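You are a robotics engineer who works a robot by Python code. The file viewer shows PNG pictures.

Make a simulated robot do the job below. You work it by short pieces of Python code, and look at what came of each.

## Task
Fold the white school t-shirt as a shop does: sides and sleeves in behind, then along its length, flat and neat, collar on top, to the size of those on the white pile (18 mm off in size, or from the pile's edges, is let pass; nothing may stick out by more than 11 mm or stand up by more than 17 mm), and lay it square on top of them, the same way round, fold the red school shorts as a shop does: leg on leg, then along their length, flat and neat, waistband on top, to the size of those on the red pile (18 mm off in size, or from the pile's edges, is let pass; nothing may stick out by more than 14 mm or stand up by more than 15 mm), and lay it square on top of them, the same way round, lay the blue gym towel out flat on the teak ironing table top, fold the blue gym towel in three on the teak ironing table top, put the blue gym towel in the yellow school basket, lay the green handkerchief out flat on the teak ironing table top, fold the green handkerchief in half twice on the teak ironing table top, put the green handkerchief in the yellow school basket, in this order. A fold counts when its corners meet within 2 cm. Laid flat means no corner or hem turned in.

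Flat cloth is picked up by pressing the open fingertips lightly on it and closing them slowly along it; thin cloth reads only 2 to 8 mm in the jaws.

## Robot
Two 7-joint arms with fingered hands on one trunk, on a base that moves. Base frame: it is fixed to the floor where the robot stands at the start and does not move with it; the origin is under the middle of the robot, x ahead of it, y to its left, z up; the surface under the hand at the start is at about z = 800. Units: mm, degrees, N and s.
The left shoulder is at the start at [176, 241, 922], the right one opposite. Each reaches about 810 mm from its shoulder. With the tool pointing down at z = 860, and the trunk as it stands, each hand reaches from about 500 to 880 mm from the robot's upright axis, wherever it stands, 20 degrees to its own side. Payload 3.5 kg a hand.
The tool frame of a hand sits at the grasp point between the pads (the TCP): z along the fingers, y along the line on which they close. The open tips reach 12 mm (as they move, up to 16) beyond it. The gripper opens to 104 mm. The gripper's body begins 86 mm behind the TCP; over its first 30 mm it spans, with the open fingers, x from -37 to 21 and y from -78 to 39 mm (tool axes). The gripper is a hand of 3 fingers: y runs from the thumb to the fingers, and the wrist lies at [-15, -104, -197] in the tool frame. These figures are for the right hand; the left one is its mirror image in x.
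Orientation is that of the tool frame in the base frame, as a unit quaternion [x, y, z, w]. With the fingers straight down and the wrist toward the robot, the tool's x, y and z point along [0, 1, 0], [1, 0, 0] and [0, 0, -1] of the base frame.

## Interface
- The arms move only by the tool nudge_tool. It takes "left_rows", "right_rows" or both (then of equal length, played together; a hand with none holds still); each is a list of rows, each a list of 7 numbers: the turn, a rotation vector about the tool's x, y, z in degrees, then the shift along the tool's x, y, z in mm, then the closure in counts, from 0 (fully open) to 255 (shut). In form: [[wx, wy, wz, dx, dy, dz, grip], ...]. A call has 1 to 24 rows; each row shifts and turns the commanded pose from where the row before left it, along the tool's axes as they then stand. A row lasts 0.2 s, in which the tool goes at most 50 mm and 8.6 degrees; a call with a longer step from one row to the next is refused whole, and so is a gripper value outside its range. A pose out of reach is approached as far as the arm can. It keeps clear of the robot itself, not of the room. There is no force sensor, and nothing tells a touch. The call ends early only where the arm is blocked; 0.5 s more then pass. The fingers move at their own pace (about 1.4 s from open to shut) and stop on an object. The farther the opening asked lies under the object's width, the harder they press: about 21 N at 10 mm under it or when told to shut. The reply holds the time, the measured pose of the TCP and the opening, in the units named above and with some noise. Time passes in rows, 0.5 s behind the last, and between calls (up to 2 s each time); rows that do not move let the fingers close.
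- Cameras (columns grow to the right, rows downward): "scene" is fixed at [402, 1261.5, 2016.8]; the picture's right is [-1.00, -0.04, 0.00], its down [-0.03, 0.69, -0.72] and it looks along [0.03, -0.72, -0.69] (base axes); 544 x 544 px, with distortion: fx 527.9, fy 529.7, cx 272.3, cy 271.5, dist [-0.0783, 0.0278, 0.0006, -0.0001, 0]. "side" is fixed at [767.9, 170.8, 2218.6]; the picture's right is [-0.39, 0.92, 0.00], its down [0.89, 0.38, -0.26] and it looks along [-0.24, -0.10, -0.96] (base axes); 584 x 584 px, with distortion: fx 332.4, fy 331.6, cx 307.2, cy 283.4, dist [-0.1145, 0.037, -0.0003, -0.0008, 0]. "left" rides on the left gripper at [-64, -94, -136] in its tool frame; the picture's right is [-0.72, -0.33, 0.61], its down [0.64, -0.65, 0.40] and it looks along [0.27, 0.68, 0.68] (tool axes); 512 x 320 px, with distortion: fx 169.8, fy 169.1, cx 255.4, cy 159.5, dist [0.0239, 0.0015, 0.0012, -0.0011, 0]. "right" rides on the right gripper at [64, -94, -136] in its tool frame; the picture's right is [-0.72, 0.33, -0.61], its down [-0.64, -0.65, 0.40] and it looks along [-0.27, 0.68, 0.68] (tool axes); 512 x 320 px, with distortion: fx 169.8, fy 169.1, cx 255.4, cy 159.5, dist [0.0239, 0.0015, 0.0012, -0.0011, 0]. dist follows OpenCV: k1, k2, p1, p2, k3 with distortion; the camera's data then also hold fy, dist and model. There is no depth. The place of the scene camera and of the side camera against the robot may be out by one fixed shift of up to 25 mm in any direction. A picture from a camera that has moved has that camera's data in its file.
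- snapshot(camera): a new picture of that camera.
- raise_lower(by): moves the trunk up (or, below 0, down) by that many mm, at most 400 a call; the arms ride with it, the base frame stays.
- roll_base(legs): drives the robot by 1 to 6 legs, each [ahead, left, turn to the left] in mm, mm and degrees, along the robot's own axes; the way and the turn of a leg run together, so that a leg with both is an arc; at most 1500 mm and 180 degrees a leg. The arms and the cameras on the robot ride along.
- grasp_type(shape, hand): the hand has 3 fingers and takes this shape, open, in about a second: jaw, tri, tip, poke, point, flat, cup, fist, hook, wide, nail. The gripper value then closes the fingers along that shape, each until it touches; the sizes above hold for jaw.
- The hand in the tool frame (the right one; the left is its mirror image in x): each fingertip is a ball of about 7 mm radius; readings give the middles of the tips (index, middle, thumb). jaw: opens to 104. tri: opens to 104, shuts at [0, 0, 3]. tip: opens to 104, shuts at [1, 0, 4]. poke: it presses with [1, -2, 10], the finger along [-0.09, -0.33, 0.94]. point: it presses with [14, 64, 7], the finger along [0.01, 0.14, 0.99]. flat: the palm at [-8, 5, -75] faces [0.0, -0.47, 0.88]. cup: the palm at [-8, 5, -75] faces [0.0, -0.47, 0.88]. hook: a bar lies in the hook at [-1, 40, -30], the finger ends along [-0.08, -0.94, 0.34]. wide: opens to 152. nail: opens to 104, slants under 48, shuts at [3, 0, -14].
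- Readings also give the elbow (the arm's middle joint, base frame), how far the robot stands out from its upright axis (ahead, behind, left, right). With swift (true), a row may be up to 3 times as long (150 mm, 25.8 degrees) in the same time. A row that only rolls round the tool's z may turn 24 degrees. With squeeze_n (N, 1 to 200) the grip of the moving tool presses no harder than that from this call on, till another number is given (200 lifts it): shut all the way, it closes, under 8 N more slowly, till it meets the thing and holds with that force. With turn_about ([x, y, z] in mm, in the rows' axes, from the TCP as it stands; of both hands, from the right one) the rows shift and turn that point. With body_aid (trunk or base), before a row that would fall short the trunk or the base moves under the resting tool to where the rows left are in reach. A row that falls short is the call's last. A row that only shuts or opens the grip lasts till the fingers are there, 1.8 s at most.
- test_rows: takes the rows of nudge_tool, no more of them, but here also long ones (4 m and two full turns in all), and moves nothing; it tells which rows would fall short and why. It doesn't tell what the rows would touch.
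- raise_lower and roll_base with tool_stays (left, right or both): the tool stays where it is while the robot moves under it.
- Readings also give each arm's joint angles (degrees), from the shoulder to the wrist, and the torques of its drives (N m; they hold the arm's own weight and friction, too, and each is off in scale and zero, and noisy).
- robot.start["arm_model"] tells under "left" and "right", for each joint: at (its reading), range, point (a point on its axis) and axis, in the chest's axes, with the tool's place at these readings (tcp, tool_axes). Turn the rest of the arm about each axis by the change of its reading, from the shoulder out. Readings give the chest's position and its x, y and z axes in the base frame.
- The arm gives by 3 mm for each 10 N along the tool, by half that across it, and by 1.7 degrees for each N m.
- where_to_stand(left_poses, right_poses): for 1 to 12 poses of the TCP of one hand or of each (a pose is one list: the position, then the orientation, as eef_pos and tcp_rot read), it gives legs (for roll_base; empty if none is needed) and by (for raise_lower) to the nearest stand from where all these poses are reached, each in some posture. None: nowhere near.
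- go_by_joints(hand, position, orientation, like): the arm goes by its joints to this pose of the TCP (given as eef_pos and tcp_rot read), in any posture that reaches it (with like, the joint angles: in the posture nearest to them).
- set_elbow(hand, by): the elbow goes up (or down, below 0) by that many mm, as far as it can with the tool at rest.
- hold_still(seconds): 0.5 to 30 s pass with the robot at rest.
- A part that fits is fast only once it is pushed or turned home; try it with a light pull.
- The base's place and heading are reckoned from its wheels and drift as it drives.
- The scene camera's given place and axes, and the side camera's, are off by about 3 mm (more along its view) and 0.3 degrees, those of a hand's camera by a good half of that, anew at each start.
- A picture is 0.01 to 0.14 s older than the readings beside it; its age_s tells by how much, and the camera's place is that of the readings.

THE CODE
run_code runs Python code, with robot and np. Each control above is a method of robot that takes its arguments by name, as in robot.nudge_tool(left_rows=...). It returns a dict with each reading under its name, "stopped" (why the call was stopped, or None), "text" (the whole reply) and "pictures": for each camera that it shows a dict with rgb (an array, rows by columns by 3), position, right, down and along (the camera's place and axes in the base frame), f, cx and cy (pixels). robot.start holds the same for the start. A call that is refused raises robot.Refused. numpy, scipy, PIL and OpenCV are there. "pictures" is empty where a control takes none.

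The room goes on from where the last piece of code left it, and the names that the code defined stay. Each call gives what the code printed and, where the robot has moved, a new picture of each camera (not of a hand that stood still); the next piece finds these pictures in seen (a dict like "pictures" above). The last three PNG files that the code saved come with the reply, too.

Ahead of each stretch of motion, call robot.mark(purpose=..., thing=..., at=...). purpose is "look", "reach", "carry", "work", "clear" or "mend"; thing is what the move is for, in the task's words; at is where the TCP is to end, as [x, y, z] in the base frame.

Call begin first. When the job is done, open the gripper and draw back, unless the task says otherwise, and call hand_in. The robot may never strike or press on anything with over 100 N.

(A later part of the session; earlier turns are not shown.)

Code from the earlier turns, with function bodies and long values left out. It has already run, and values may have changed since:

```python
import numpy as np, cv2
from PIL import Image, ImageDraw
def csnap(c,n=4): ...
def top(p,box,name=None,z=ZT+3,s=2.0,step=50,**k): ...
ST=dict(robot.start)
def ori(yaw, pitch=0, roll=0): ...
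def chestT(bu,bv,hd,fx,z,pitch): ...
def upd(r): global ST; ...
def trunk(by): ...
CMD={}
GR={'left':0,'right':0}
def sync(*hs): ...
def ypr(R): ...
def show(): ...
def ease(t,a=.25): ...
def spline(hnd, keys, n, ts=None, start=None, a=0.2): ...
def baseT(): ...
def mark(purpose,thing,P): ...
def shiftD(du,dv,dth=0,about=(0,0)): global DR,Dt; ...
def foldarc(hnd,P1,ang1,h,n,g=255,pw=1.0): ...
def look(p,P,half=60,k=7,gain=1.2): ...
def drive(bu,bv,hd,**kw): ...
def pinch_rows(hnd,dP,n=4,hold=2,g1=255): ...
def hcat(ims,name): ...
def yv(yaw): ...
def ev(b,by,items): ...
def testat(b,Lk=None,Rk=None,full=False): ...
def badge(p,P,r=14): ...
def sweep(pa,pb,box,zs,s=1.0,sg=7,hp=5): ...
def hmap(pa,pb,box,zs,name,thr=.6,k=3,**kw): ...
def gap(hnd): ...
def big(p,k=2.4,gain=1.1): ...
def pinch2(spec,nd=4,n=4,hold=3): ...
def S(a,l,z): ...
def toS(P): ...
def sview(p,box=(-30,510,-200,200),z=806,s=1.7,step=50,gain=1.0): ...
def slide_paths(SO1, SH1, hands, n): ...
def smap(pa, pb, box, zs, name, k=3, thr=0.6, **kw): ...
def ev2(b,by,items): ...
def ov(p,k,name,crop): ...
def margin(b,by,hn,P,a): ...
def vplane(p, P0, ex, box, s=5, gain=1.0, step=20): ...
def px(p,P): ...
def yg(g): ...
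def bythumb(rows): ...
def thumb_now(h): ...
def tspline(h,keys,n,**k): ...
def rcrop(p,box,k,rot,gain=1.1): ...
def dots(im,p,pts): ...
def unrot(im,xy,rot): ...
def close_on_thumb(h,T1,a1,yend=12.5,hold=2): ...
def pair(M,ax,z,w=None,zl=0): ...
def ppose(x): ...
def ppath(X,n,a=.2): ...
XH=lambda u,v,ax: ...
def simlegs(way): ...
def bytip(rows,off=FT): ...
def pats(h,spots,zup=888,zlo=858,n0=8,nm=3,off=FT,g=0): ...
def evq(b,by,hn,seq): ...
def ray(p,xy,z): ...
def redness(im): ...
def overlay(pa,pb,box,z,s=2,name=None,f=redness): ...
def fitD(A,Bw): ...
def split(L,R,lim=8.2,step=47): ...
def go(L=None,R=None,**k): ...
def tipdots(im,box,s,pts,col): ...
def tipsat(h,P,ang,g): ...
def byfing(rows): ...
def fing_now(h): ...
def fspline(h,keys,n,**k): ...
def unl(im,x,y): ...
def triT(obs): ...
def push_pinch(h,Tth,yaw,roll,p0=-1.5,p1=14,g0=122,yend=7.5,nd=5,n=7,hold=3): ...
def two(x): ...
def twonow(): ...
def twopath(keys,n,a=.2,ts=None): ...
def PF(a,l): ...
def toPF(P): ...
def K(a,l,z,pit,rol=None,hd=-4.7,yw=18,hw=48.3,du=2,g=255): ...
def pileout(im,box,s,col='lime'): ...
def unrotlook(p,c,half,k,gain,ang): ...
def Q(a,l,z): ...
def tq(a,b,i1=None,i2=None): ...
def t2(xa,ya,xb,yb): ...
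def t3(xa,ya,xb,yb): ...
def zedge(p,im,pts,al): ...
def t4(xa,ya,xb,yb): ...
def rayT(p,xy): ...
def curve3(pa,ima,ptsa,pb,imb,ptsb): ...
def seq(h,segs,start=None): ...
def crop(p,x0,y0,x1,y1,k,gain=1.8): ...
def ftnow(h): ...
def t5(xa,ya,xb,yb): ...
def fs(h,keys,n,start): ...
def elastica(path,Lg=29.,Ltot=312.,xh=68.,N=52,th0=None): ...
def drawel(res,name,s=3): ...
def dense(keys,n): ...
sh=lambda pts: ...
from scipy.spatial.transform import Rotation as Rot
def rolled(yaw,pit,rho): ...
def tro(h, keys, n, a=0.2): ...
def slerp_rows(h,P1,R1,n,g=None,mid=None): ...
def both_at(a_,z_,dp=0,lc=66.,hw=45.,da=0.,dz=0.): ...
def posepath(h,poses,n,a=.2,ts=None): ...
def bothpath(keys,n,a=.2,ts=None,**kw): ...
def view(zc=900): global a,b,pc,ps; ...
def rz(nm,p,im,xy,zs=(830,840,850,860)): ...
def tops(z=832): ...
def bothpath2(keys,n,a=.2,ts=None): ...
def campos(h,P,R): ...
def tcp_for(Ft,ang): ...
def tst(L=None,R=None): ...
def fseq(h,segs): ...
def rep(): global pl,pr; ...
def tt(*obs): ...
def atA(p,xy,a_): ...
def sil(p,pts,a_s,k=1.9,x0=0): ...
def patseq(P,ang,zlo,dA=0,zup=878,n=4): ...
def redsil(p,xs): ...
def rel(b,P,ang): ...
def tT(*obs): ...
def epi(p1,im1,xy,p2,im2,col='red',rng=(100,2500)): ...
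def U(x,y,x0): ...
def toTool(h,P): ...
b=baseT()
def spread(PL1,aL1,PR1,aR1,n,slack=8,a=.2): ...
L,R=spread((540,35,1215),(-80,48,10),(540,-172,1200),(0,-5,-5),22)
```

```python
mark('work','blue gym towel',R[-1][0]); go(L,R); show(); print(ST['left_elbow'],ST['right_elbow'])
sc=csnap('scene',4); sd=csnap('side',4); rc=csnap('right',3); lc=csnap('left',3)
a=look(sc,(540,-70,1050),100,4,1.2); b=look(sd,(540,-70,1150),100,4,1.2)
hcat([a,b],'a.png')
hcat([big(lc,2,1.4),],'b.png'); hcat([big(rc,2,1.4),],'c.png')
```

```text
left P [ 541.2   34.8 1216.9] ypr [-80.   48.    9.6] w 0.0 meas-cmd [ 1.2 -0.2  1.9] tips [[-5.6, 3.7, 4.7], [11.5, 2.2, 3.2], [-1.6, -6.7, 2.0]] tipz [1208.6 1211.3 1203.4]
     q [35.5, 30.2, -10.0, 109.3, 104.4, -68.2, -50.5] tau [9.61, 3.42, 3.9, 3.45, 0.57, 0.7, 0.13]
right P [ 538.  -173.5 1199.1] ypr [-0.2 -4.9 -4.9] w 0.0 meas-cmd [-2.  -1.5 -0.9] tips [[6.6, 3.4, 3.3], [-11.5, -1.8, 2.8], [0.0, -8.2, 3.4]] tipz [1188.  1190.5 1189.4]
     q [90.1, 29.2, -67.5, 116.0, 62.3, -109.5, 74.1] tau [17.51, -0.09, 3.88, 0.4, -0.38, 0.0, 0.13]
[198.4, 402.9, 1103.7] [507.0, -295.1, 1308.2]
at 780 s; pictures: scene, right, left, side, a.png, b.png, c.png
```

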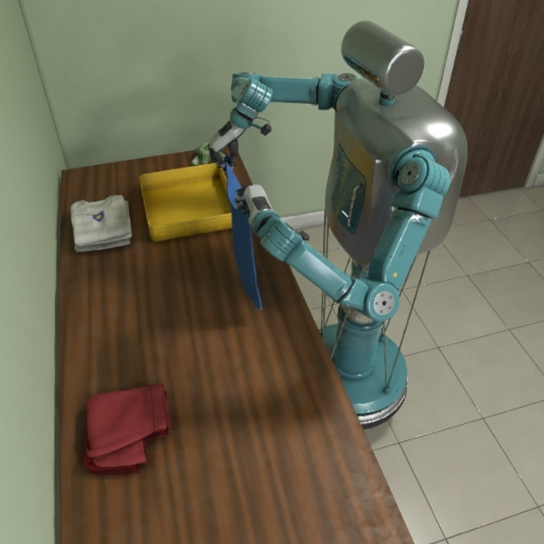

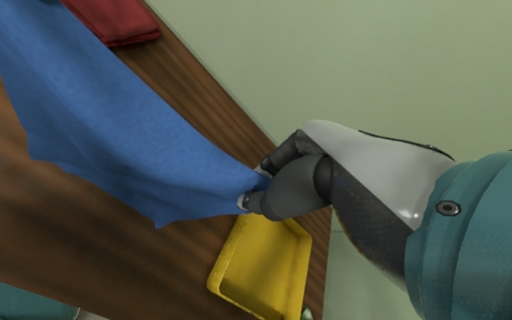

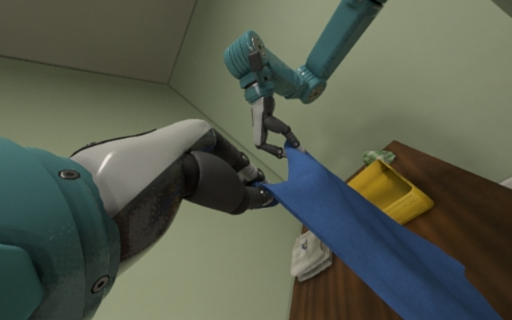

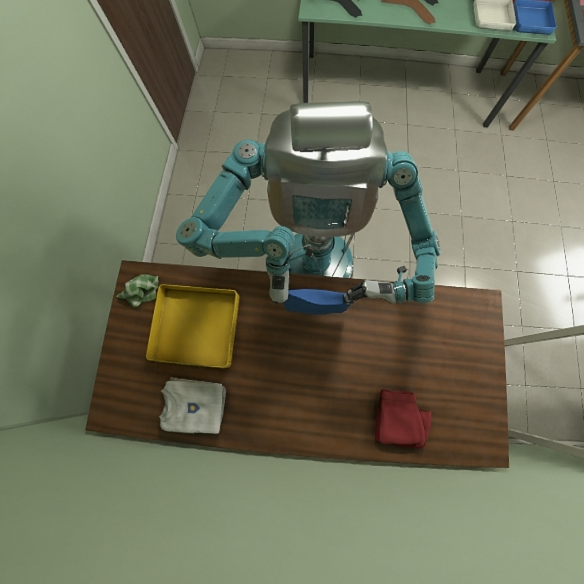

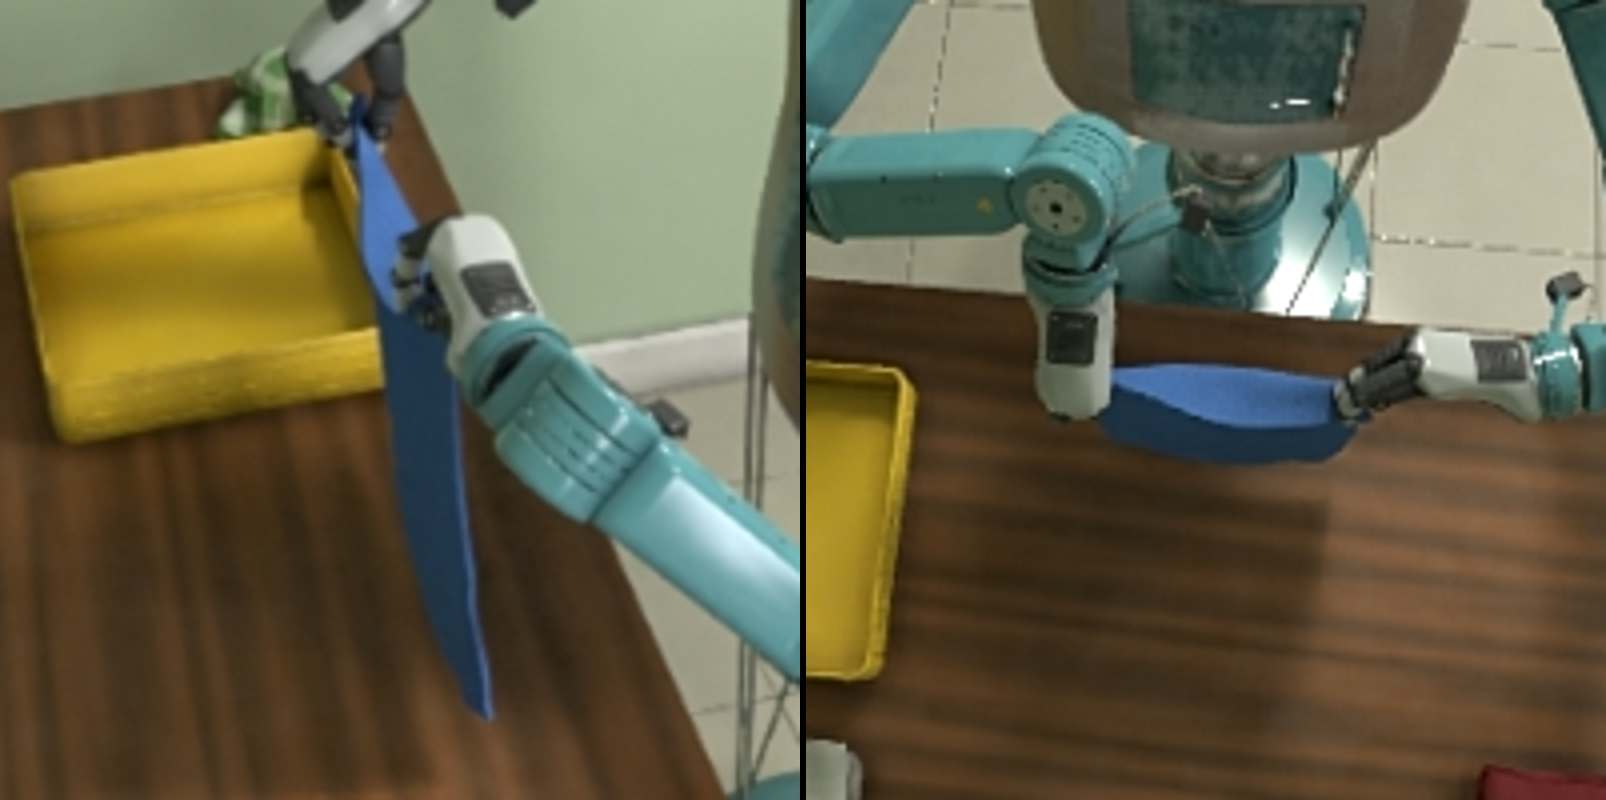

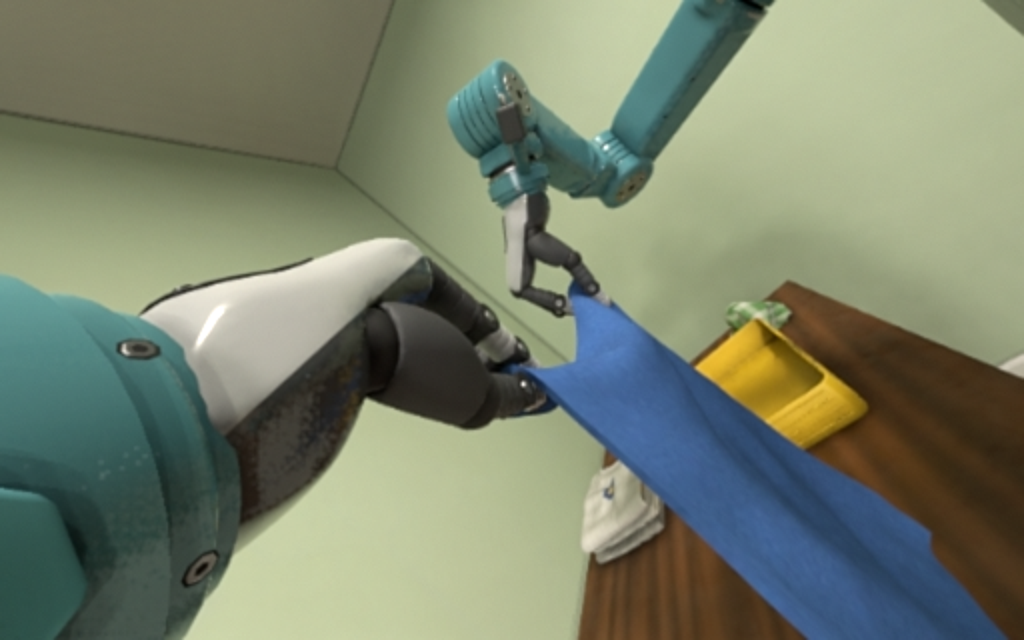

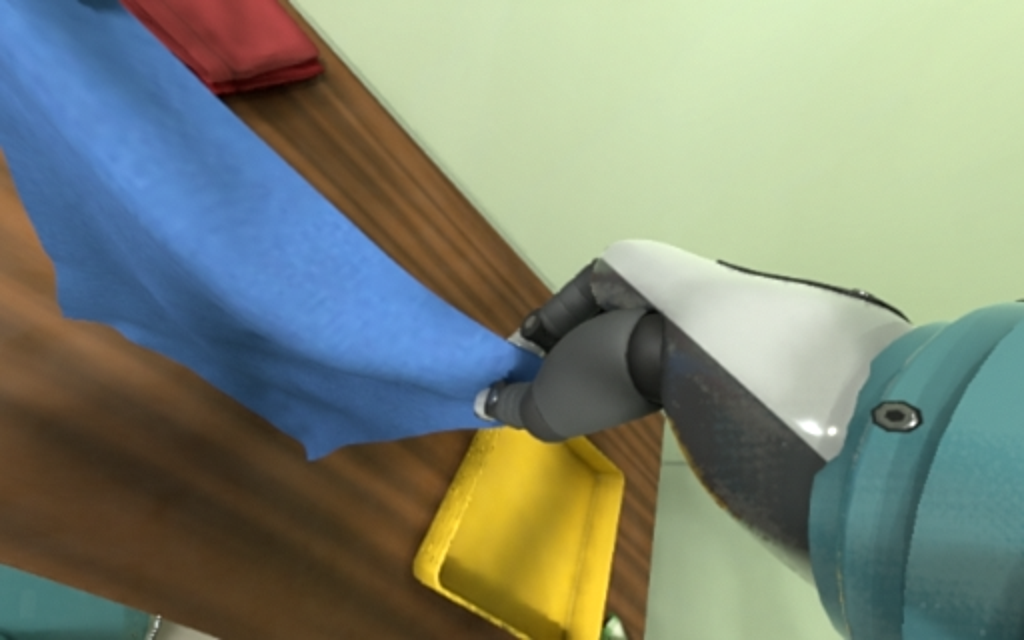

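```python
sc=csnap('scene',4); sd=csnap('side',4); rc=csnap('right',4); lc=csnap('left',4)
ia=crop(rc,0,0,300,260,3,1.6); ib=crop(lc,240,120,512,320,3,1.6); ic=look(sc,(520,40,900),30,10,1.5)
hcat([ia,ib],'a.png'); ic.save('b.png')
hcat([crop(rc,210,150,300,240,8,1.8),crop(lc,260,120,340,200,9,1.8)],'c.png')
```

```text
at 783 s; pictures: a.png, b.png, c.png
```

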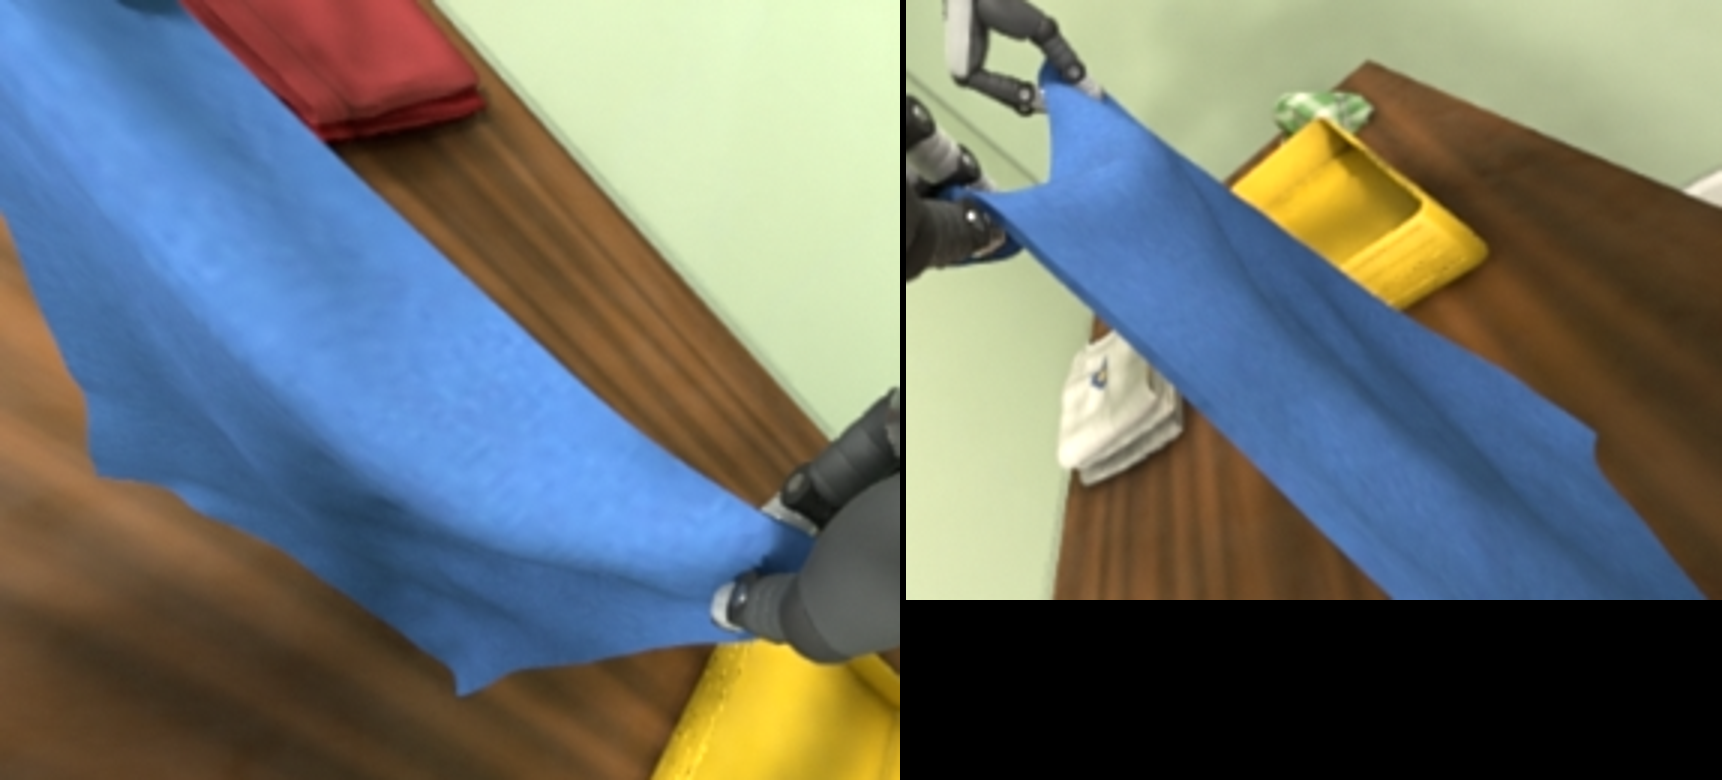

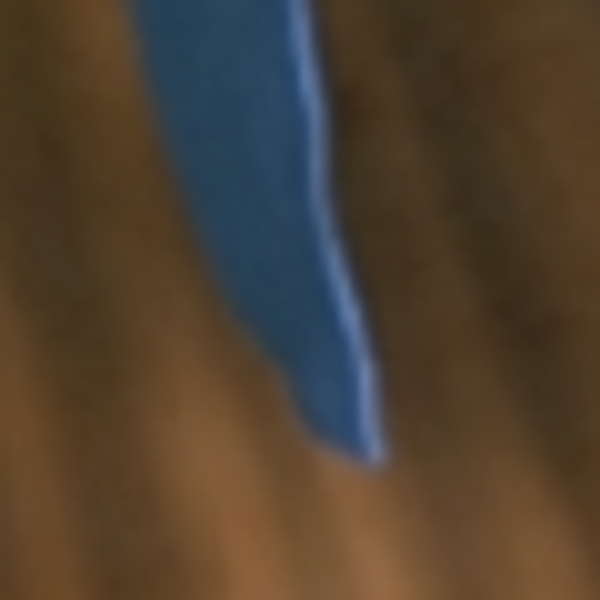

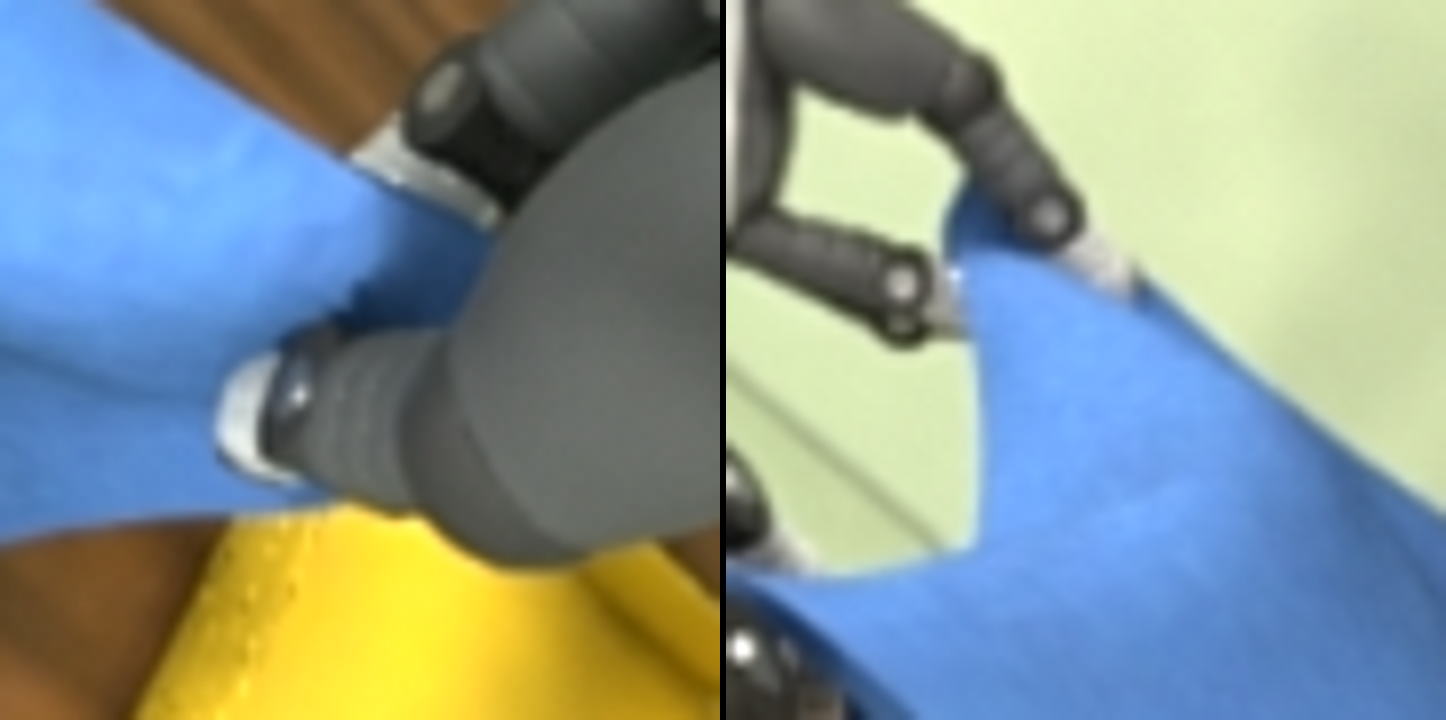

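```python
print('BL',tT((rc,ia,98,475),(sc,ic,378,466)))
print('BR',tT((rc,ia,460,695),(lc,ib,1596-906,432)))
d=look(sd,(540,-70,1190),45,10,1.5)
dr=ImageDraw.Draw(d); x0,y0,k=d.info['map']
for u in range(500,600,20):
  for v in range(-200,80,40):
    x,y=px(sd,(u,v,1200)); x=(x+.5-x0)*k; y=(y+.5-y0)*k; dr.ellipse([x-2,y-2,x+2,y+2],fill='white'); 
    if u%40==20 : dr.text((x+3,y),f'{u},{v}',fill='yellow')
d.save('a.png')
```

```text
BL ([506.9, 67.6, 857.1], [1.1, 1.1])
BR ([502.9, -181.6, 842.6], [1.5, 1.5])
at 783 s; pictures: a.png
```

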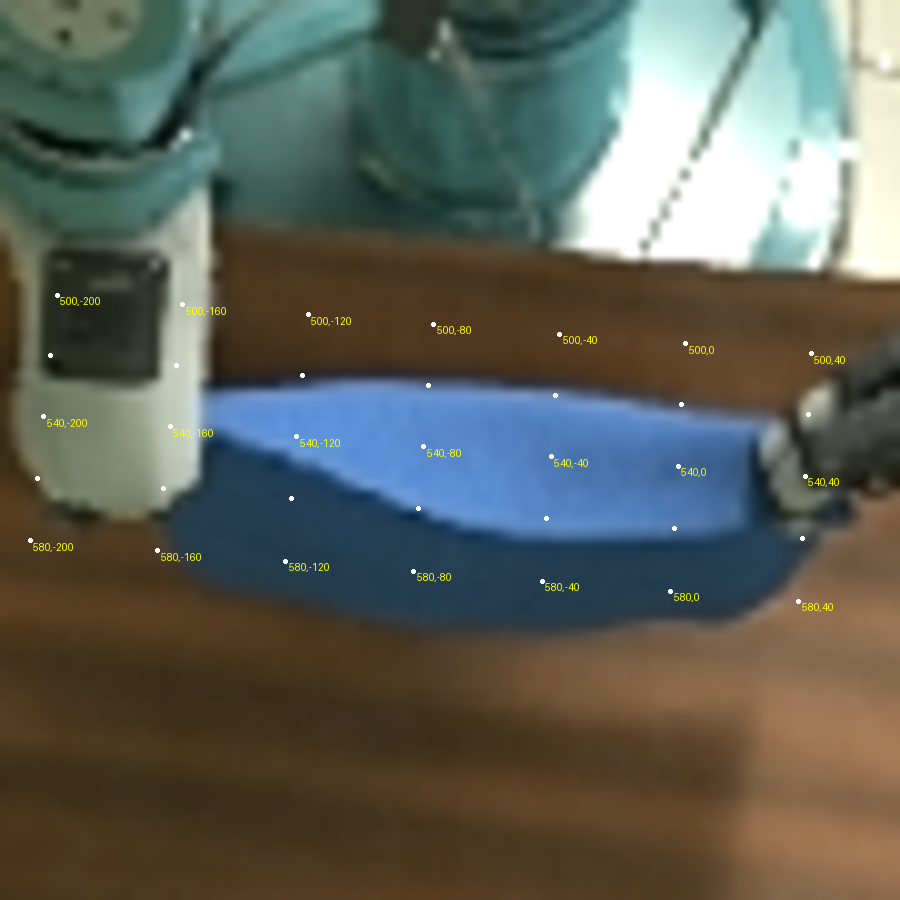

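```python
sync(); show()
def two_keys(keys,n,a=.2,ts=None):
    # keys: (u,z,vl,vr,aL,aR)
    if ts is None:
        X=np.array([[CMD['left'][0][0],CMD['left'][0][2]]]+[[k[0],k[1]] for k in keys],float); d=np.linalg.norm(np.diff(X,axis=0),axis=1); ts=np.r_[0,np.cumsum(d)]/d.sum()
    L=spline('left',[(np.array([k[0],k[2],k[1]+2.]),k[4],255) for k in keys],n,ts=ts,a=a)
    R=spline('right',[(np.array([k[0],k[3],k[1]-1.]),k[5],255) for k in keys],n,ts=ts,a=a)
    return L,R
keys=[(480,1185,36,-176,(-80,48,10),(0,-7,-3)),(462,1162,37,-177,(-80,48,10),(0,-8,-3)),(480,1146,37,-177,(-80,48,10),(0,-8,-3)),(570,1068,37,-177,(-80,50,10),(0,-10,-3))]
L,R=two_keys(keys,22,ts=[0,.27,.48,.64,1],a=.15)
print(tst(L,R)); print(np.round([l[0][[0,2]] for l in L]).tolist())
```

```text
left P [ 541.2   34.8 1216.9] ypr [-80.   48.    9.6] w 0.0 meas-cmd [0. 0. 0.] tips [[-5.6, 3.7, 4.7], [11.5, 2.2, 3.2], [-1.6, -6.7, 2.0]] tipz [1208.6 1211.3 1203.4]
     q [35.5, 30.2, -10.0, 109.3, 104.4, -68.2, -50.5] tau [9.61, 3.42, 3.9, 3.45, 0.57, 0.7, 0.13]
right P [ 538.  -173.5 1199.1] ypr [-0.2 -4.9 -4.9] w 0.0 meas-cmd [0. 0. 0.] tips [[6.6, 3.4, 3.3], [-11.5, -1.8, 2.8], [0.0, -8.2, 3.4]] tipz [1188.  1190.5 1189.4]
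     q [90.1, 29.2, -67.5, 116.0, 62.3, -109.5, 74.1] tau [17.51, -0.09, 3.88, 0.4, -0.38, 0.0, 0.13]
every row is in reach
[[539.0, 1216.0], [532.0, 1213.0], [520.0, 1209.0], [507.0, 1203.0], [495.0, 1197.0], [485.0, 1191.0], [478.0, 1185.0], [472.0, 1179.0], [466.0, 1173.0], [463.0, 1168.0], [462.0, 1162.0], [467.0, 1157.0], [475.0, 1152.0], [483.0, 1145.0], [493.0, 1137.0], [504.0, 1127.0], [516.0, 1116.0], [531.0, 1104.0], [546.0, 1091.0], [559.0, 1079.0], [567.0, 1072.0], [570.0, 1070.0]]
at 785 s; pictures: scene, side
```

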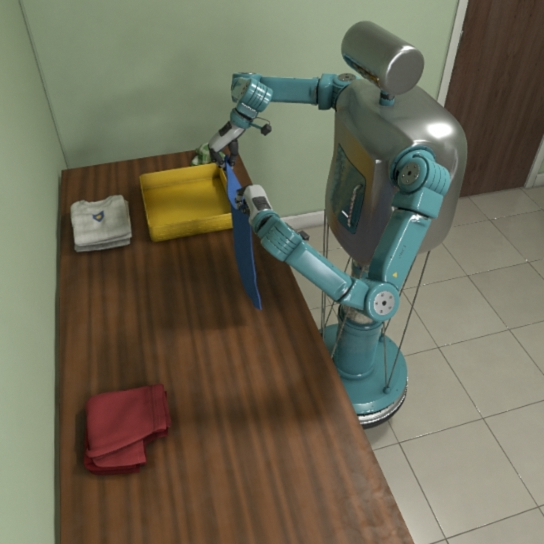

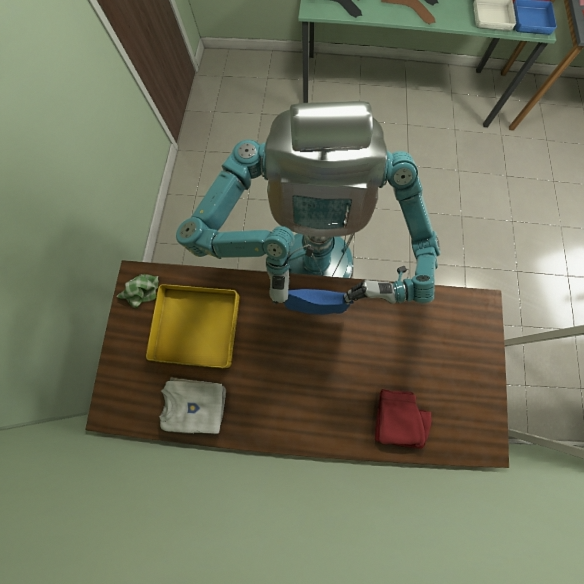

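```python
mark('work','blue gym towel',R[-1][0]); go(L,R); show(); print(ST['left_elbow'],ST['right_elbow'])
sc=csnap('scene',3); sd=csnap('side',3); rc=csnap('right',2); lc=csnap('left',2)
a=look(sc,(520,-50,900),80,5,1.3); b=look(sd,(520,-70,950),80,5,1.3)
hcat([a,b],'a.png')
hcat([big(rc,2,1.4),],'c.png')
```

```text
left P [ 571.1   36.8 1069.5] ypr [-80.1  50.   10.3] w 0.0 meas-cmd [ 1.1 -0.2 -0.5] tips [[-5.6, 3.7, 4.7], [11.5, 2.2, 3.2], [-1.6, -6.7, 2.0]] tipz [1061.3 1064.2 1055.9]
     q [25.5, 23.2, -11.0, 89.6, 107.3, -70.8, -80.9] tau [8.31, 3.49, 3.54, 4.36, 0.73, 0.4, 0.12]
right P [ 572.8 -176.5 1066.7] ypr [-0.2 -9.6 -2.9] w 0.0 meas-cmd [ 2.8  0.5 -0.3] tips [[6.6, 3.4, 3.3], [-13.1, -0.9, 2.7], [0.0, -8.2, 3.4]] tipz [1055.6 1057.8 1057.7]
     q [90.2, 32.4, -91.9, 107.9, 59.0, -83.6, 77.0] tau [17.76, -0.04, 4.11, 1.02, -0.42, 0.1, 0.2]
[173.2, 359.9, 1062.7] [503.5, -308.3, 1294.5]
at 790 s; pictures: scene, right, left, side, a.png, c.png
```

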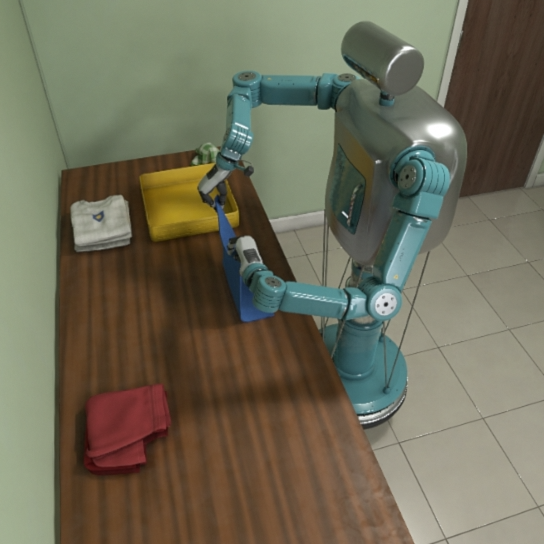

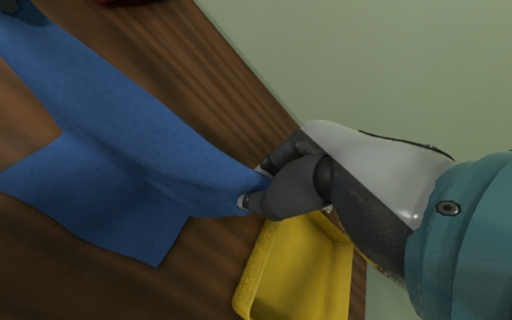

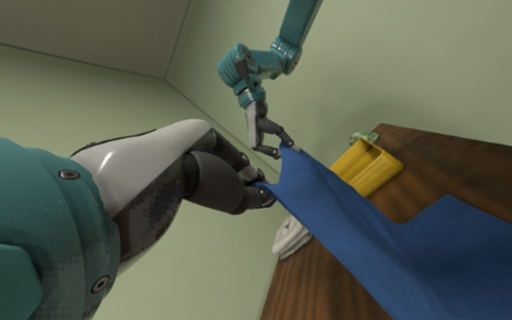

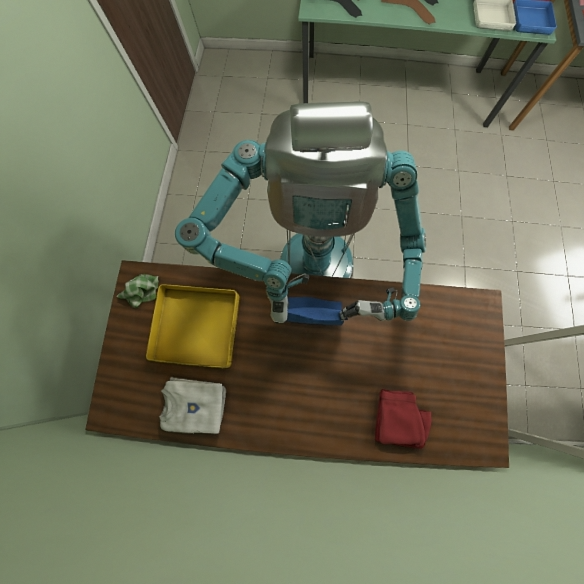

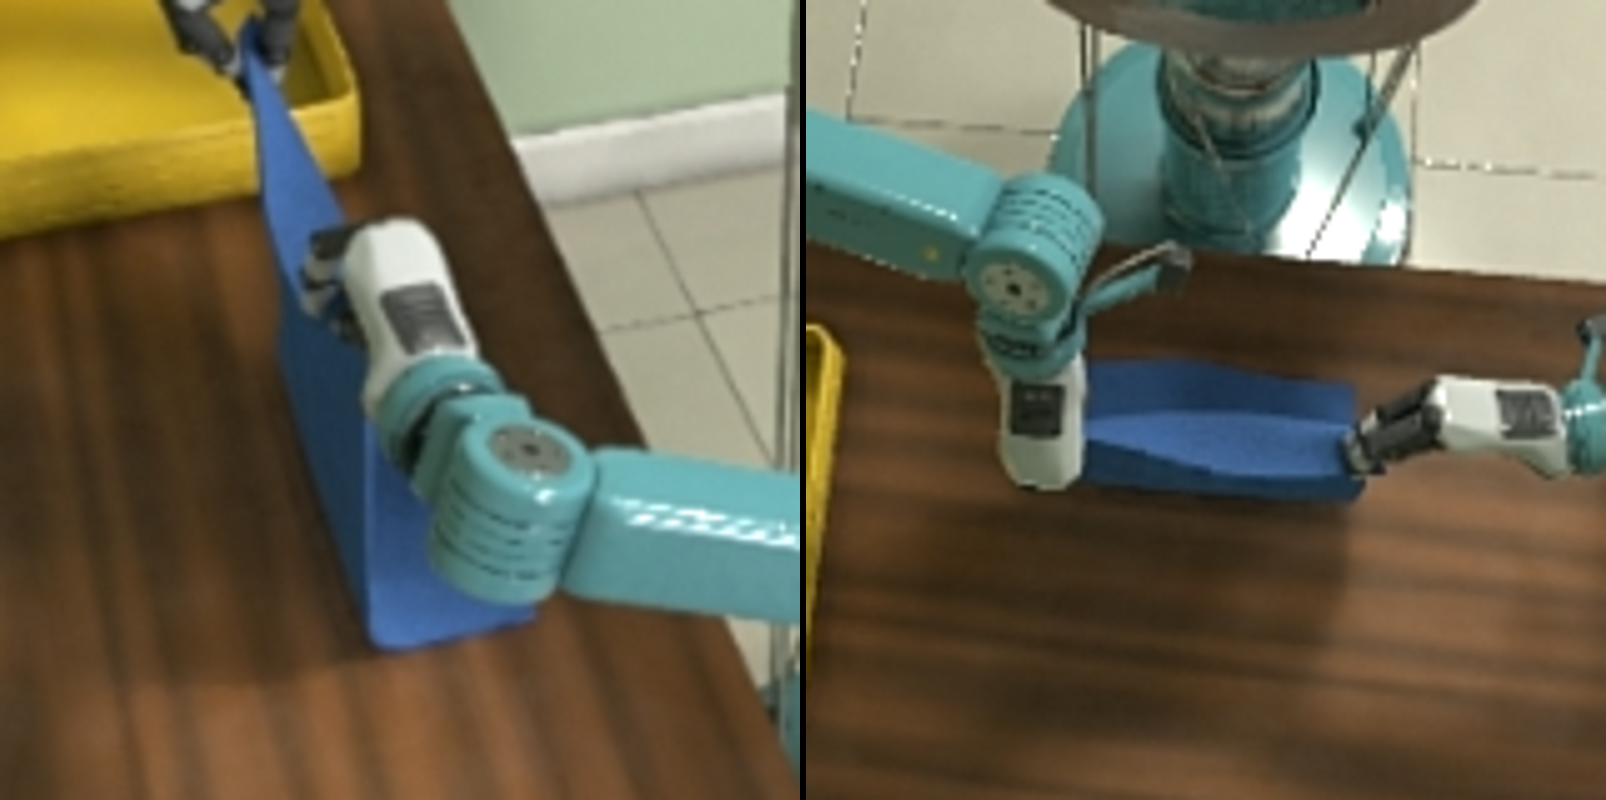

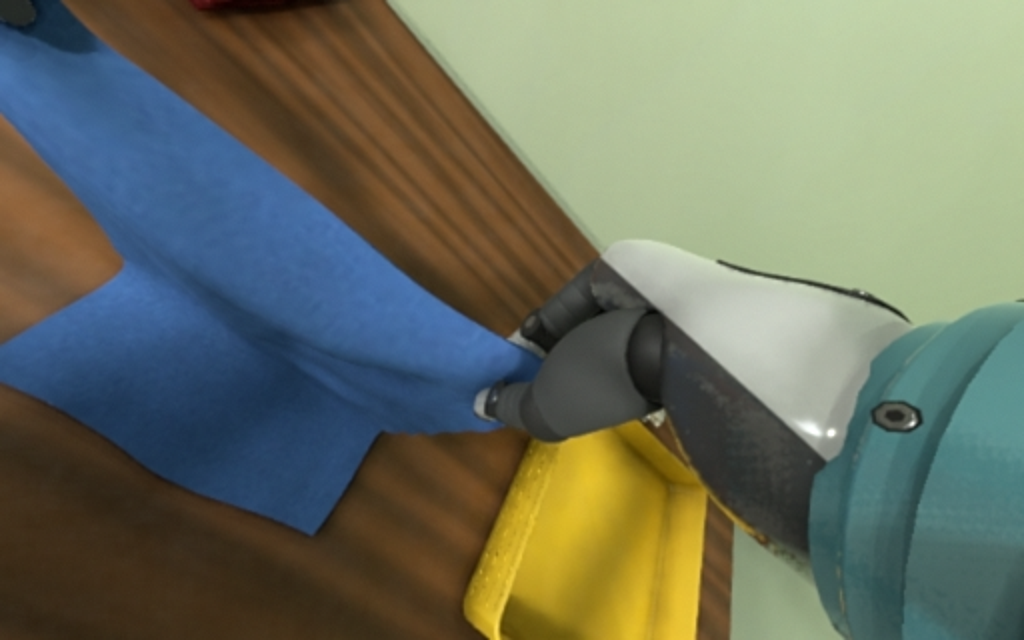

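```python
im=top(sd,(380,700,-260,140),None,z=803,s=2.5,gain=1.4); im.save('a.png')
mark('work','blue gym towel',CMD['right'][0])
r=upd(robot.raise_lower(by=-215,tool_stays='both')); print(r['stopped']); sync(); show(); print(ST['left_elbow'],ST['right_elbow'],ST['chest position'])
```

```text
None
left P [ 570.2   35.8 1071.4] ypr [-80.   49.8  10.3] w 0.0 meas-cmd [0. 0. 0.] tips [[-5.6, 3.7, 4.7], [11.5, 2.2, 3.2], [-1.6, -6.7, 2.0]] tipz [1063.2 1066.1 1057.8]
     q [51.1, 33.2, -7.6, 117.4, 106.0, -66.7, -37.9] tau [8.33, 3.53, 3.79, 1.41, 0.39, 0.84, -0.01]
right P [ 569.8 -176.9 1069.8] ypr [ -0.1 -10.   -3.1] w 0.0 meas-cmd [0. 0. 0.] tips [[6.6, 3.4, 3.3], [-13.1, -0.9, 2.7], [0.0, -8.2, 3.4]] tipz [1058.6 1061.  1060.9]
     q [119.6, 30.7, -71.5, 109.8, 84.8, -107.9, 75.4] tau [15.65, -0.92, 3.23, -1.3, -0.43, 0.2, 0.13]
[265.0, 436.0, 909.5] [551.0, -286.6, 1176.8] [181.0, -7.3, 1097.1]
at 794 s; pictures: scene, side, a.png
```

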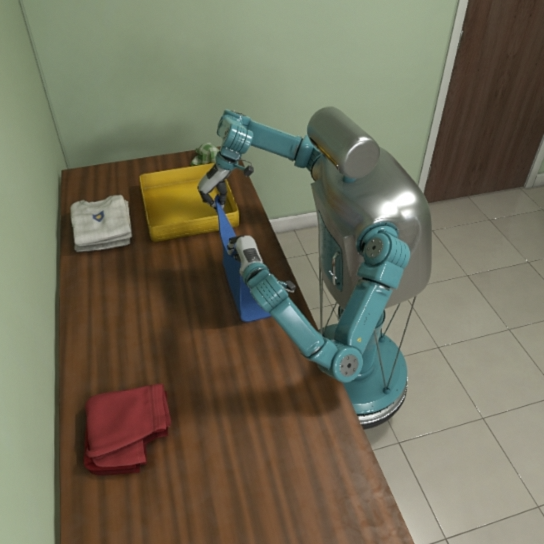

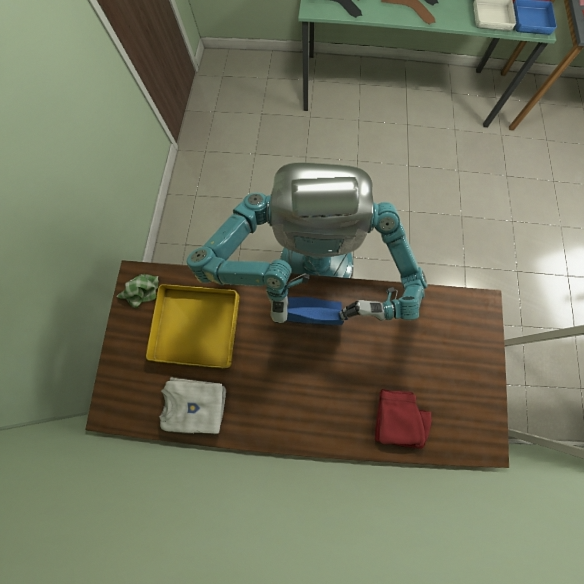

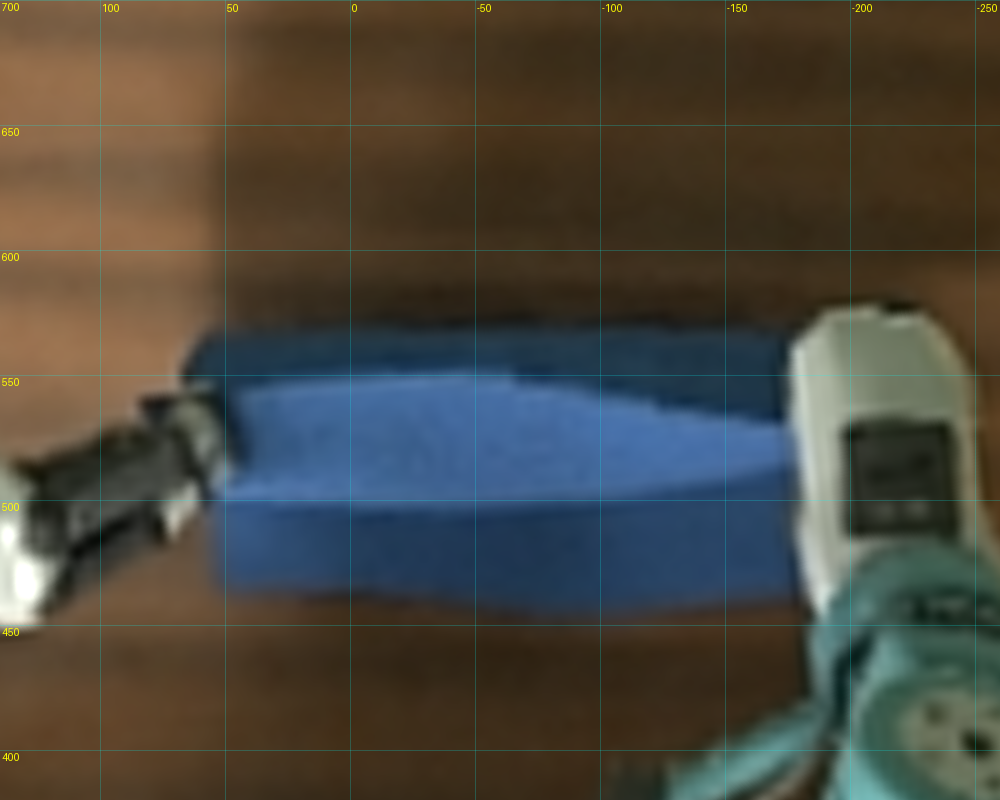

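```python
for aL,aR in(((-80,42,15),(0,-10,-3)),((-75,42,20),(0,0,-3)),((-80,42,12),(0,-18,-3)),((-70,42,15),(0,-5,-3))):
    keys=[(660,982,37,-177,(-80,48,12),(0,-8,-3)),(770,875,37,-177,aL,aR),(822,824,37,-177,aL,aR)]
    L,R=two_keys(keys,16); print(aL,aR,tst(L,None),'|',tst(None,R))
```

```text
(-80, 42, 15) (0, -10, -3) left hand would fall short: row 14, 15, 16 (row 14: the arm is stretched; short by 20.0 mm and 0.0 degrees; the last pose is in reach with the trunk moved by -150.0 mm; with body_aid the robot looks for a place from which the rows | every row is in reach
(-75, 42, 20) (0, 0, -3) left hand would fall short: row 15, 16 (row 15: the arm is stretched; short by 6.0 mm and 0.0 degrees; the last pose is in reach with the trunk moved by -100.0 mm; with body_aid the robot looks for a place from which the rows are  | every row is in reach
(-80, 42, 12) (0, -18, -3) left hand would fall short: row 13, 14, 15, 16 (row 13: the arm is stretched; short by 4.0 mm and 0.0 degrees; the last pose is in reach with the trunk moved by -150.0 mm; with body_aid the robot looks for a place from which the r | right hand would fall short: row 14, 15, 16 (row 14: the arm is stretched; short by 10.0 mm and 0.0 degrees; the last pose is in reach with the trunk moved by -50.0 mm; with body_aid the robot looks for a place from which the rows
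(-70, 42, 15) (0, -5, -3) every row is in reach | every row is in reach
at 794 s; pictures: scene, side
```

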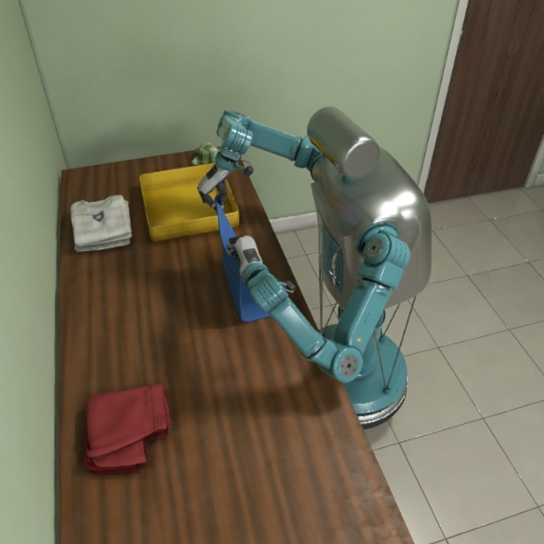

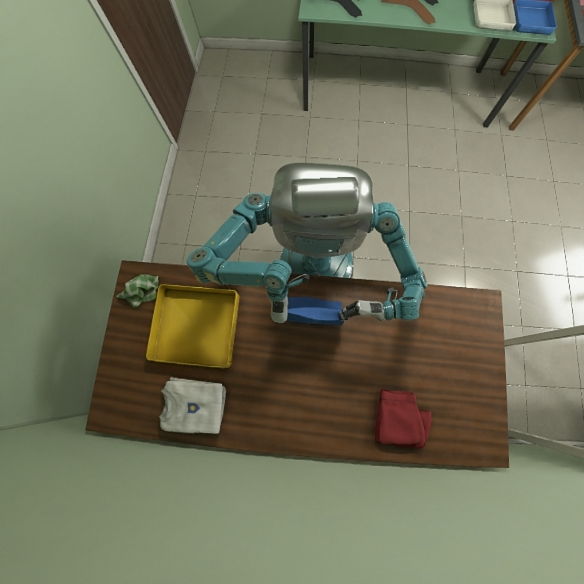

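```python
aL,aR=(-70,42,14),(0,-9,-3)
mark('work','blue gym towel',(822,-177,823))
upd(robot.set_elbow(hand='left',by=70)); print(ST['left_elbow'])
keys=[(660,982,37,-177,(-78,48,12),(0,-8,-3)),(770,877,37,-178,aL,aR),(820,826,38,-179,aL,aR)]
L,R=two_keys(keys,16); t=tst(L,R); print(t, campos('left',*L[-1][:2]).round())
if t.startswith('every'):
    go(L,R); show(); print(ST['left_elbow'],ST['right_elbow'])
    sc=csnap('scene',3); sd=csnap('side',3); rc=csnap('right',2); lc=csnap('left',2)
    a=look(sc,(660,-50,830),80,5,1.3); b=top(sd,(420,900,-260,140),None,z=803,s=1.8,gain=1.4)
    hcat([a,b],'a.png')
    hcat([big(rc,2,1.4),],'c.png'); hcat([big(lc,2,1.4),],'b.png')
```

```text
[224.5, 498.6, 976.2]
every row is in reach [698. 165. 850.]
left P [818.6  37.4 827.2] ypr [-70.4  42.4  13.9] w 0.0 meas-cmd [-1.4 -0.6 -0.8] tips [[-5.6, 3.7, 4.7], [12.2, 1.9, 4.2], [-0.6, -5.8, 2.7]] tipz [817.9 821.4 814.3]
     q [75.6, 11.6, -32.2, 22.0, 116.6, -65.9, -109.8] tau [13.93, 1.45, 2.05, 4.47, 0.68, -0.01, 0.13]
right P [ 821.6 -180.4  822.7] ypr [-0.2 -9.2 -2.9] w 0.0 meas-cmd [ 1.6 -1.4 -2.3] tips [[6.6, 3.4, 3.3], [-13.1, -0.9, 2.7], [0.0, -8.2, 3.4]] tipz [811.6 813.8 813.7]
     q [96.9, 5.0, -87.9, 36.4, 66.5, -63.7, 35.5] tau [24.28, -0.21, 1.77, 0.93, -0.33, 0.48, 0.18]
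[390.7, 347.0, 971.8] [552.7, -150.2, 1058.8]
at 799 s; pictures: scene, right, left, side, a.png, c.png, b.png
```

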